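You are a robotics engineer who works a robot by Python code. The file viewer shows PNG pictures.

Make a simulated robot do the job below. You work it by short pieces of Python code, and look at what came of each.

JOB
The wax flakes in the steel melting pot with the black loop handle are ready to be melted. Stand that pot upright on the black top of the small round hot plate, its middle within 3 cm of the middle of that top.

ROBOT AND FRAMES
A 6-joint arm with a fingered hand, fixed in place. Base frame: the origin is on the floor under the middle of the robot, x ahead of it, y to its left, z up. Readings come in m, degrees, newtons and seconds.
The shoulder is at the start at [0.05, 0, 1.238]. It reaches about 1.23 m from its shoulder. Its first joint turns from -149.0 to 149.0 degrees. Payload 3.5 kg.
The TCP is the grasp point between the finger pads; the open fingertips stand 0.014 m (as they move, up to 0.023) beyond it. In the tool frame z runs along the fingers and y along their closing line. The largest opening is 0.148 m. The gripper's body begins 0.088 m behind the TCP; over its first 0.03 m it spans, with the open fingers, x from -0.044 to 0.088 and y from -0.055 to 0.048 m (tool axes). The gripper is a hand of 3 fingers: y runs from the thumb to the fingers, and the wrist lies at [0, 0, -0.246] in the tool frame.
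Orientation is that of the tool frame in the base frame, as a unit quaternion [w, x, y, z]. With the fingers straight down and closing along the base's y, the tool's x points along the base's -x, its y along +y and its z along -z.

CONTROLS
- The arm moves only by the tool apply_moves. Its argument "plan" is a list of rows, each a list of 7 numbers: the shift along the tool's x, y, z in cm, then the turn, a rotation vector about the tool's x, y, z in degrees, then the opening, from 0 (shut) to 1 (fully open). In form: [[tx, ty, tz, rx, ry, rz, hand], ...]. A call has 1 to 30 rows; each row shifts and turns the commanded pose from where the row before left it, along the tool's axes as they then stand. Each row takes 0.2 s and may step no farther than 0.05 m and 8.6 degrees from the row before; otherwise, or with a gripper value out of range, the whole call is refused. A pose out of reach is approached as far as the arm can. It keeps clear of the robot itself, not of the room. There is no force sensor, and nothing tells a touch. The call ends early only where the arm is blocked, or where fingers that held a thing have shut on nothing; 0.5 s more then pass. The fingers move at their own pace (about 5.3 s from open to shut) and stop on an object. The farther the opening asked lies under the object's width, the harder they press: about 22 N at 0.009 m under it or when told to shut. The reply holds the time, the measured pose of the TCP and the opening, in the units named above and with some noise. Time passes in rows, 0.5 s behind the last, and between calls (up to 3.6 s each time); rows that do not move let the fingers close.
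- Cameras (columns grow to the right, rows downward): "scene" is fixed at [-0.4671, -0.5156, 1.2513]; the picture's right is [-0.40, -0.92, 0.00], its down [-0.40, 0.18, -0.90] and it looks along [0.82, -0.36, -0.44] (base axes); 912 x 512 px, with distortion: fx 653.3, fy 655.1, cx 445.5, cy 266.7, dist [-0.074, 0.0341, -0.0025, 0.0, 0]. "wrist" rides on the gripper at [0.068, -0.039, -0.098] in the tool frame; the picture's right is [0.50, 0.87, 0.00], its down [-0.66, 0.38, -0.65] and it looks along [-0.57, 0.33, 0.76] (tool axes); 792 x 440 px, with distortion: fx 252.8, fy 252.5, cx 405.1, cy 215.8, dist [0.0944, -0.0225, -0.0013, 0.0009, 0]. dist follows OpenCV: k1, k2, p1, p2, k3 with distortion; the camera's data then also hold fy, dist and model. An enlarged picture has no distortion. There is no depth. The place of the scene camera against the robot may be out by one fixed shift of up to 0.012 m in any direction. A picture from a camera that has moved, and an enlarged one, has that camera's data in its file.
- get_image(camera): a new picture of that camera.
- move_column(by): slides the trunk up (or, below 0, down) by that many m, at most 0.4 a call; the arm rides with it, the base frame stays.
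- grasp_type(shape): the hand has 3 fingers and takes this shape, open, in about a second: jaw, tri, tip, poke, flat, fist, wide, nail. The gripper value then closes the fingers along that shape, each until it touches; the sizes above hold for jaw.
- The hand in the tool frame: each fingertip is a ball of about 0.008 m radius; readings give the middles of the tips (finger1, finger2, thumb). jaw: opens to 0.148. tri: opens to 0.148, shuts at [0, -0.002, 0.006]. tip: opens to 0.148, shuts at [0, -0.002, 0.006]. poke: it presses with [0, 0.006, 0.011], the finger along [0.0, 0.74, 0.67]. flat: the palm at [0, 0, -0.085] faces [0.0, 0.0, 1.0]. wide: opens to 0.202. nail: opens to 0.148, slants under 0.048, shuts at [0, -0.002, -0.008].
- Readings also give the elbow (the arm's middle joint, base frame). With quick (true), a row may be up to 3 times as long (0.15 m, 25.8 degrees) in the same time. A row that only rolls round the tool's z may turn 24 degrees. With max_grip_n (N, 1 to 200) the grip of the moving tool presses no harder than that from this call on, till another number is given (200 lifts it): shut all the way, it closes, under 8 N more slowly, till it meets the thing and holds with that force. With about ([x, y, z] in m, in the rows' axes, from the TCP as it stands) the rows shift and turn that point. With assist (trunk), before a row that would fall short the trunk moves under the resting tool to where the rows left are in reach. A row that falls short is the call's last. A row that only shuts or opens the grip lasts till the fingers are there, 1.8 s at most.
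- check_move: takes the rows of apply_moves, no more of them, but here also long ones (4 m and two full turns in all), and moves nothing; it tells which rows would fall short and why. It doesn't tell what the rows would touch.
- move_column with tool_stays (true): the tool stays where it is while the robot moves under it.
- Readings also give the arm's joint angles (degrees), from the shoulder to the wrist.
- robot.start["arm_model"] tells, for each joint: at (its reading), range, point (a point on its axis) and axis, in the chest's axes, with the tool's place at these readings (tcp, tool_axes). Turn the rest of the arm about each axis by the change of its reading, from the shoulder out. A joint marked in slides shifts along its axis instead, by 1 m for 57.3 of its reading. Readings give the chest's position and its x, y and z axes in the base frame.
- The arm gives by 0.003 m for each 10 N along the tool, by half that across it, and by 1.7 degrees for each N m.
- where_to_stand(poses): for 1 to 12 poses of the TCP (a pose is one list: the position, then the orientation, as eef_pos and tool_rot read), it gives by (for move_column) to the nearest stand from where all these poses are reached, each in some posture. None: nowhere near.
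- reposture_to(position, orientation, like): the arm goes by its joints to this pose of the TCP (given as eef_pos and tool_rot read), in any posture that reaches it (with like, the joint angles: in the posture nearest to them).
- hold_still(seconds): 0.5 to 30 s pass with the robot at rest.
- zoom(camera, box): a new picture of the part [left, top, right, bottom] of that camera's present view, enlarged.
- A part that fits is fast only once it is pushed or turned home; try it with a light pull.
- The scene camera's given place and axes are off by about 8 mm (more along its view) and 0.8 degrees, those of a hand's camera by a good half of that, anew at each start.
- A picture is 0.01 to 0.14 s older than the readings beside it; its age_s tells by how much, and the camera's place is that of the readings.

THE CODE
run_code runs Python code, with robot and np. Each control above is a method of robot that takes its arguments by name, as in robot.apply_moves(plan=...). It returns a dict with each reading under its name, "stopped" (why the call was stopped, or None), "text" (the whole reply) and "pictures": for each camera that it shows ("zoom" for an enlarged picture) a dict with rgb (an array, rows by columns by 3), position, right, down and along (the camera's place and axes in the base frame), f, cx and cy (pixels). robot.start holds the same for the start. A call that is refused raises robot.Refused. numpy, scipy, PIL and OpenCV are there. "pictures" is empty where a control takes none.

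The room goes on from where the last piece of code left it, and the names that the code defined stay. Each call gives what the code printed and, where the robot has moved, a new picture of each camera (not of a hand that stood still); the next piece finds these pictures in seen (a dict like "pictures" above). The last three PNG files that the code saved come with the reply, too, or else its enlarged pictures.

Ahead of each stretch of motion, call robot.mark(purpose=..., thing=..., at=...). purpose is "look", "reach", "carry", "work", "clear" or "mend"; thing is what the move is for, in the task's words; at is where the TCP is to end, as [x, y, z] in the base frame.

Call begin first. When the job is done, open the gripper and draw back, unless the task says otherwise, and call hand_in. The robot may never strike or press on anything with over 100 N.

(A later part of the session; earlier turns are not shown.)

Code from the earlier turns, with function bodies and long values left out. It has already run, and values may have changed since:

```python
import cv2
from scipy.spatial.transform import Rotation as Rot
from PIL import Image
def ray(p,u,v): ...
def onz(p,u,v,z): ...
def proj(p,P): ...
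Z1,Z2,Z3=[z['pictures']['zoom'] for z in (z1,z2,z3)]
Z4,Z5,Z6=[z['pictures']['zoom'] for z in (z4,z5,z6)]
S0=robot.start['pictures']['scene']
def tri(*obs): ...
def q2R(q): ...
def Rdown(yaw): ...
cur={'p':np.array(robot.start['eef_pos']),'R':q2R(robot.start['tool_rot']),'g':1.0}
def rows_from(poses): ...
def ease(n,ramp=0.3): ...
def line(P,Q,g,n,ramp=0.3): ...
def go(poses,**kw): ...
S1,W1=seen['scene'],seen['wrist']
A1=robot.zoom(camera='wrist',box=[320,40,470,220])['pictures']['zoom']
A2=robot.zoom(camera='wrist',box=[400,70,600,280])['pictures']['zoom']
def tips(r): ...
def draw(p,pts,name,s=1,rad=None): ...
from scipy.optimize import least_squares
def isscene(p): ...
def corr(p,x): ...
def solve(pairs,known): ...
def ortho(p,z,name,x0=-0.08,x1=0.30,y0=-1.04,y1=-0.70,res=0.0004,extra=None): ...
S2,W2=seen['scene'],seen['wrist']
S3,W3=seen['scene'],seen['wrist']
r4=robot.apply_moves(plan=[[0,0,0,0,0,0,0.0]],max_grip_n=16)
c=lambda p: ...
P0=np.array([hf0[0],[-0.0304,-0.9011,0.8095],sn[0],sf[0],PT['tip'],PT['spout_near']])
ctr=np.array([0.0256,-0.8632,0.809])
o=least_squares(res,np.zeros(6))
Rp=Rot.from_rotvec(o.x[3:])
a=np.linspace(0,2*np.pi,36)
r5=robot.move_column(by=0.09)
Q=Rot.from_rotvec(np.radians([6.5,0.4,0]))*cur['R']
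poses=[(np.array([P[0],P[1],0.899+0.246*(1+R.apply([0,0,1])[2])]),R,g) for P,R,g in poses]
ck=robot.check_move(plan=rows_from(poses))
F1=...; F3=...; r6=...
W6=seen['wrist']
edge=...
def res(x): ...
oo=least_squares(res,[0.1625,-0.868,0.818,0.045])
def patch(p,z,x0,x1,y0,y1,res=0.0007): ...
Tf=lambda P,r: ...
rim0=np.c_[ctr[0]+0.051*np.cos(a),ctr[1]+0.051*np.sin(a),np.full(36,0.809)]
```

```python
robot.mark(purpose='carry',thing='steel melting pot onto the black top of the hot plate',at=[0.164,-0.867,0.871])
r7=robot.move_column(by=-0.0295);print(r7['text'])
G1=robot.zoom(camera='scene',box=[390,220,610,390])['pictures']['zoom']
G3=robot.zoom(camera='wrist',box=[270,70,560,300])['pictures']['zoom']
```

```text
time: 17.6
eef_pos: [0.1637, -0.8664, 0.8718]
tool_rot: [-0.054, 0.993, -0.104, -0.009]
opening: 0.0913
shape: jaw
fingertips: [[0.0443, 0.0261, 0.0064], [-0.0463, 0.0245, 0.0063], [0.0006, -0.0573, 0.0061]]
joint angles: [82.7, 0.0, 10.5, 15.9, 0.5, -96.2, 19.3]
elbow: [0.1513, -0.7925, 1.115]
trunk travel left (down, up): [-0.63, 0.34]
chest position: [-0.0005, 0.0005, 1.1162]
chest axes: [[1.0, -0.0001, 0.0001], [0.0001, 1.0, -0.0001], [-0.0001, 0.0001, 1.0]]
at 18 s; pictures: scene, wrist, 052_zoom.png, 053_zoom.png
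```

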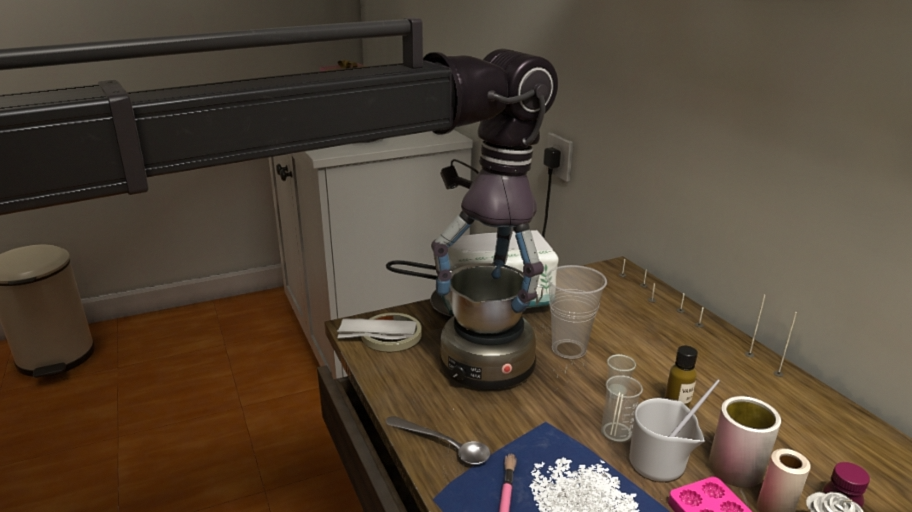

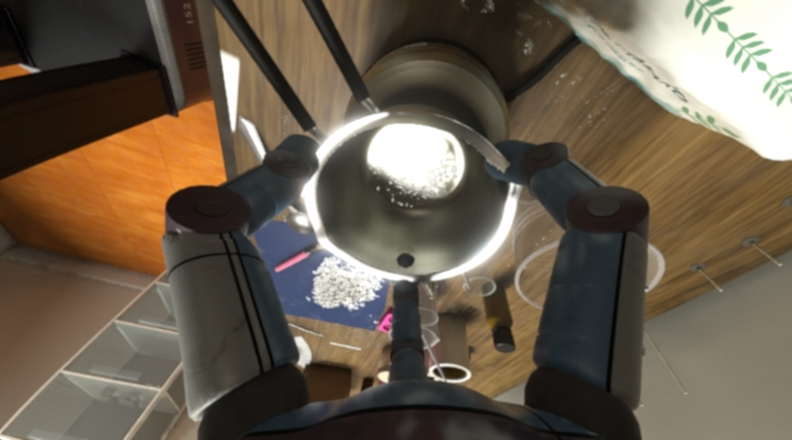

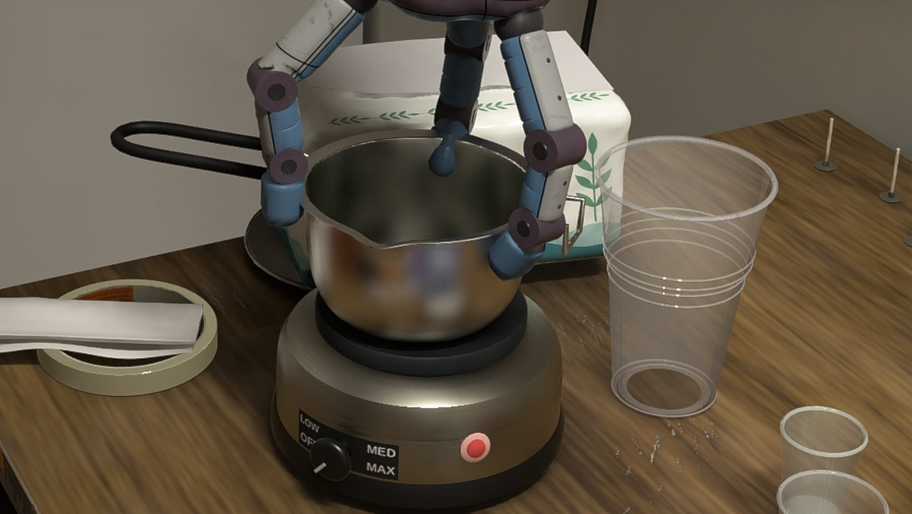

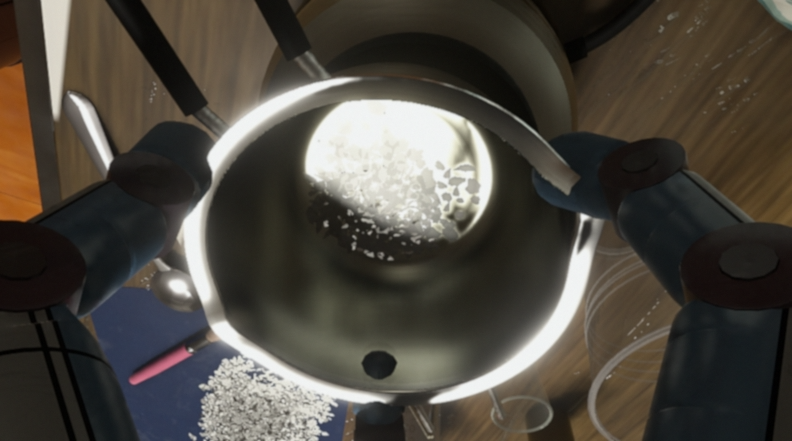

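```python
robot.mark(purpose='clear',thing='steel melting pot on the hot plate',at=[0.164,-0.867,1.0])
r8=robot.apply_moves(plan=[[0,0,0,0,0,0,0.92]]);print(r8['text'])
H1=robot.zoom(camera='scene',box=[390,220,610,390])['pictures']['zoom']
print(tips(r8),np.linalg.norm(tips(r8)[:,:2]-[0.163,-0.8675],axis=1))
```

```text
time: 19.3
eef_pos: [0.164, -0.8663, 0.8716]
tool_rot: [-0.054, 0.993, -0.104, -0.01]
opening: 0.1369
shape: jaw
fingertips: [[0.0659, 0.038, 0.0055], [-0.0661, 0.0378, 0.0066], [0.0003, -0.0766, 0.0058]]
joint angles: [82.6, 0.0, 10.5, 15.9, 0.4, -96.3, 19.4]
elbow: [0.1547, -0.7936, 1.1125]
joints allow a turn about the tool's z of: [150.0, -190.0]
trunk travel left (down, up): [-0.63, 0.34]
chest position: [-0.0005, 0.0004, 1.1162]
chest axes: [[1.0, 0.0, 0.0001], [0.0, 1.0, 0.0001], [-0.0001, -0.0001, 1.0]]
[[ 0.22052299 -0.91619658  0.86008727]
 [ 0.09143719 -0.88875733  0.86311957]
 [ 0.18014929 -0.79123148  0.87388218]] [0.07536744 0.07465326 0.07817279]
at 19 s; pictures: scene, wrist, 056_zoom.png
```

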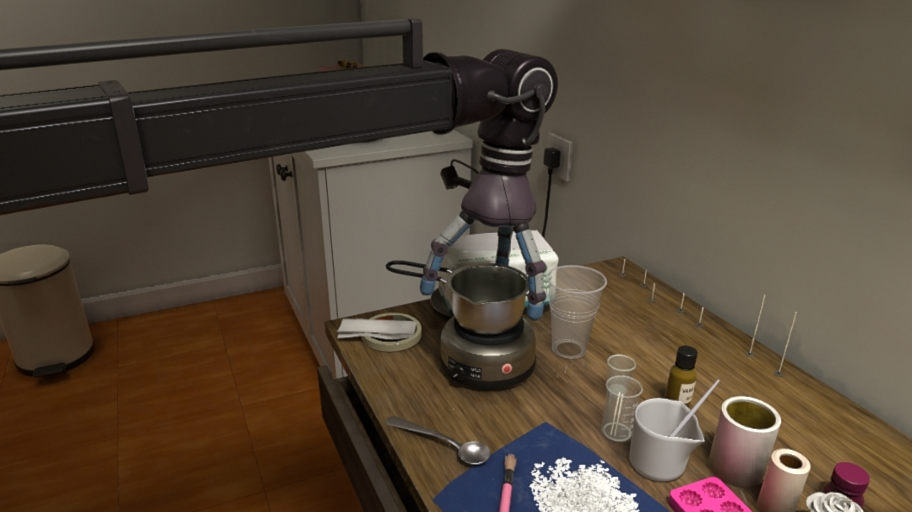

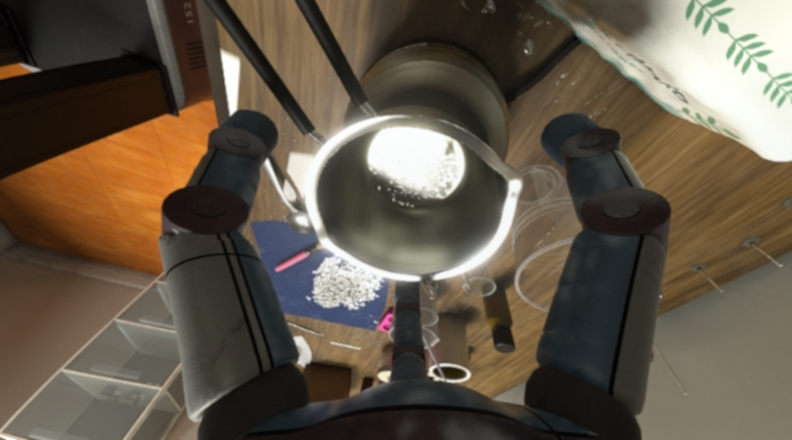

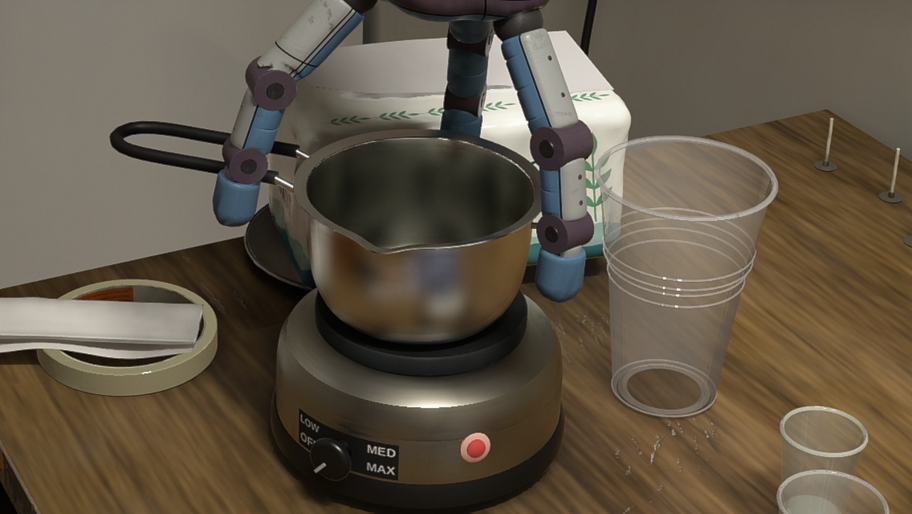

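```python
robot.mark(purpose='clear',thing='steel melting pot on the hot plate',at=[0.164,-0.867,1.03])
r9=robot.move_column(by=0.16);print(r9['text'])
J1=robot.zoom(camera='scene',box=[390,220,610,390])['pictures']['zoom']
W9=robot.get_image(camera='wrist')['pictures']['wrist'];S9=robot.get_image(camera='scene')['pictures']['scene']
rim=np.c_[0.1614+0.051*np.cos(a),-0.8688+0.051*np.sin(a),np.full(36,0.8765)]
draw(c(J1),rim,'a.png',1)
ortho(c(W9),0.8765,'b.png',x0=0.04,x1=0.3,y0=-1.0,y1=-0.75,extra=[(0.1614,-0.8688,0.051),(0.1614,-0.8688,0.002)])
Image.fromarray(np.clip(np.abs(S9['rgb'].astype(int)-S0['rgb'].astype(int))*3,0,255).astype(np.uint8)).save('c.png')
```

```text
time: 21.5
eef_pos: [0.1636, -0.8666, 1.0321]
tool_rot: [-0.054, 0.993, -0.104, -0.01]
opening: 0.137
shape: jaw
fingertips: [[0.0659, 0.038, 0.0055], [-0.0661, 0.0378, 0.0066], [0.0005, -0.0764, 0.0067]]
joint angles: [82.6, 0.0, 10.5, 15.9, 0.4, -96.3, 19.4]
elbow: [0.152, -0.7942, 1.2752]
trunk travel left (down, up): [-0.79, 0.18]
chest position: [0.0003, 0.0004, 1.275]
chest axes: [[1.0, 0.0, 0.0001], [0.0, 1.0, 0.0001], [-0.0001, -0.0001, 1.0]]
at 22 s; pictures: scene, wrist, a.png, b.png, c.png
```

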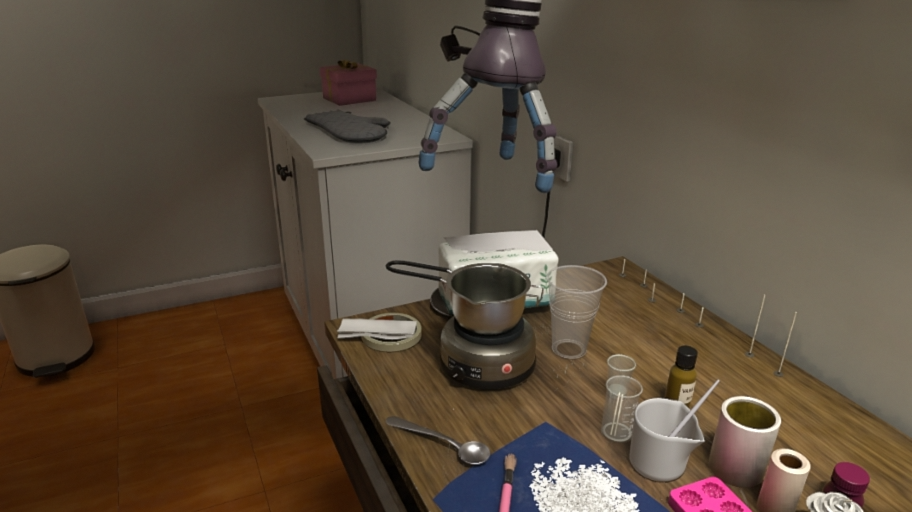

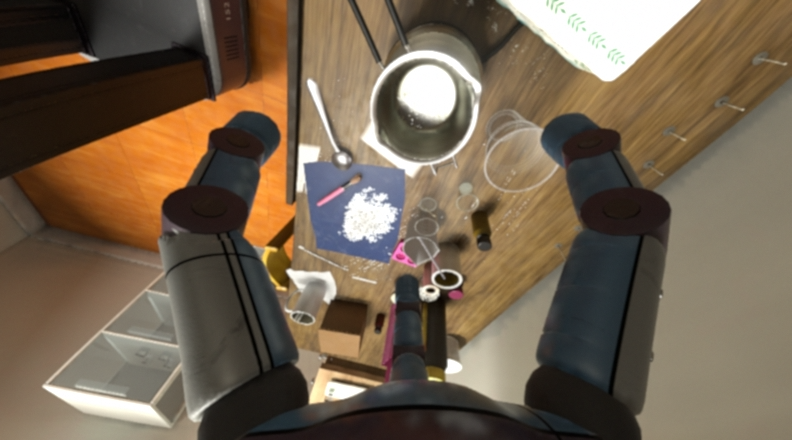

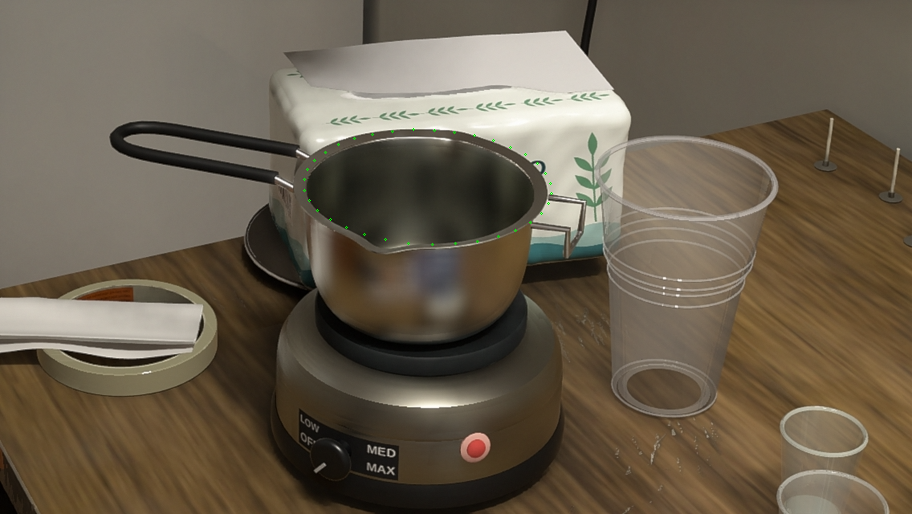

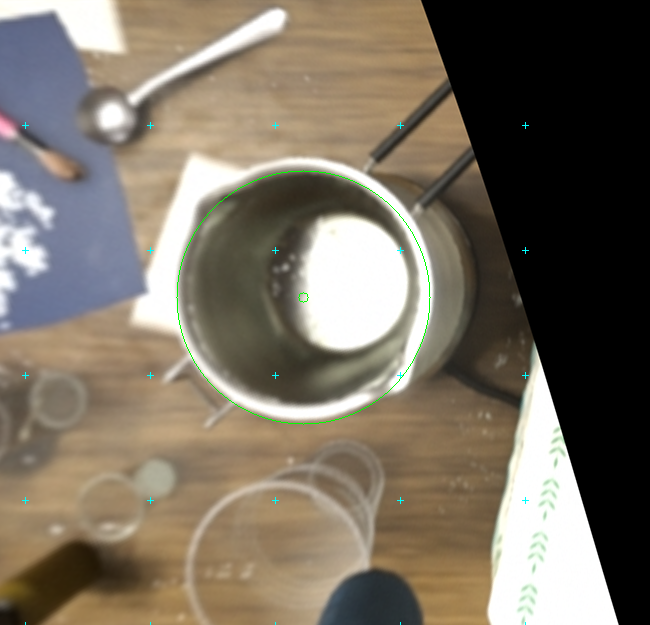

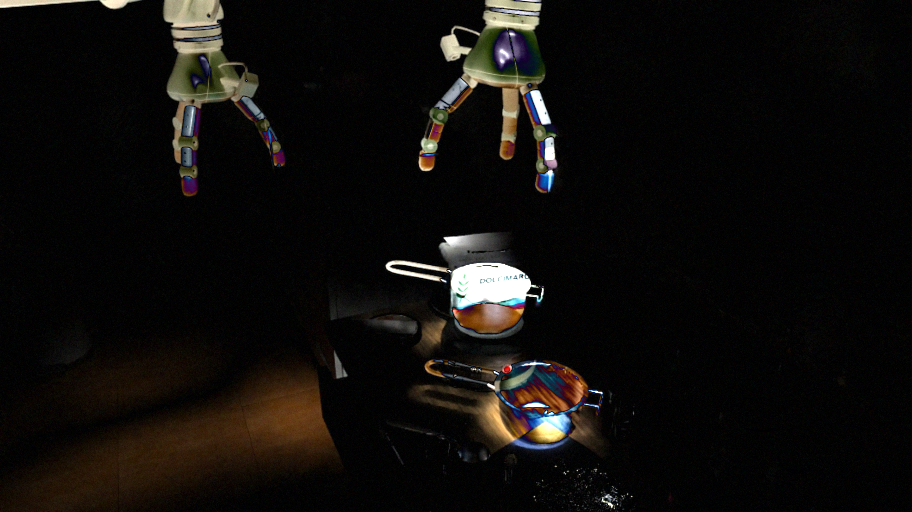

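Request:
hand_in()

```text
Handed in.
```

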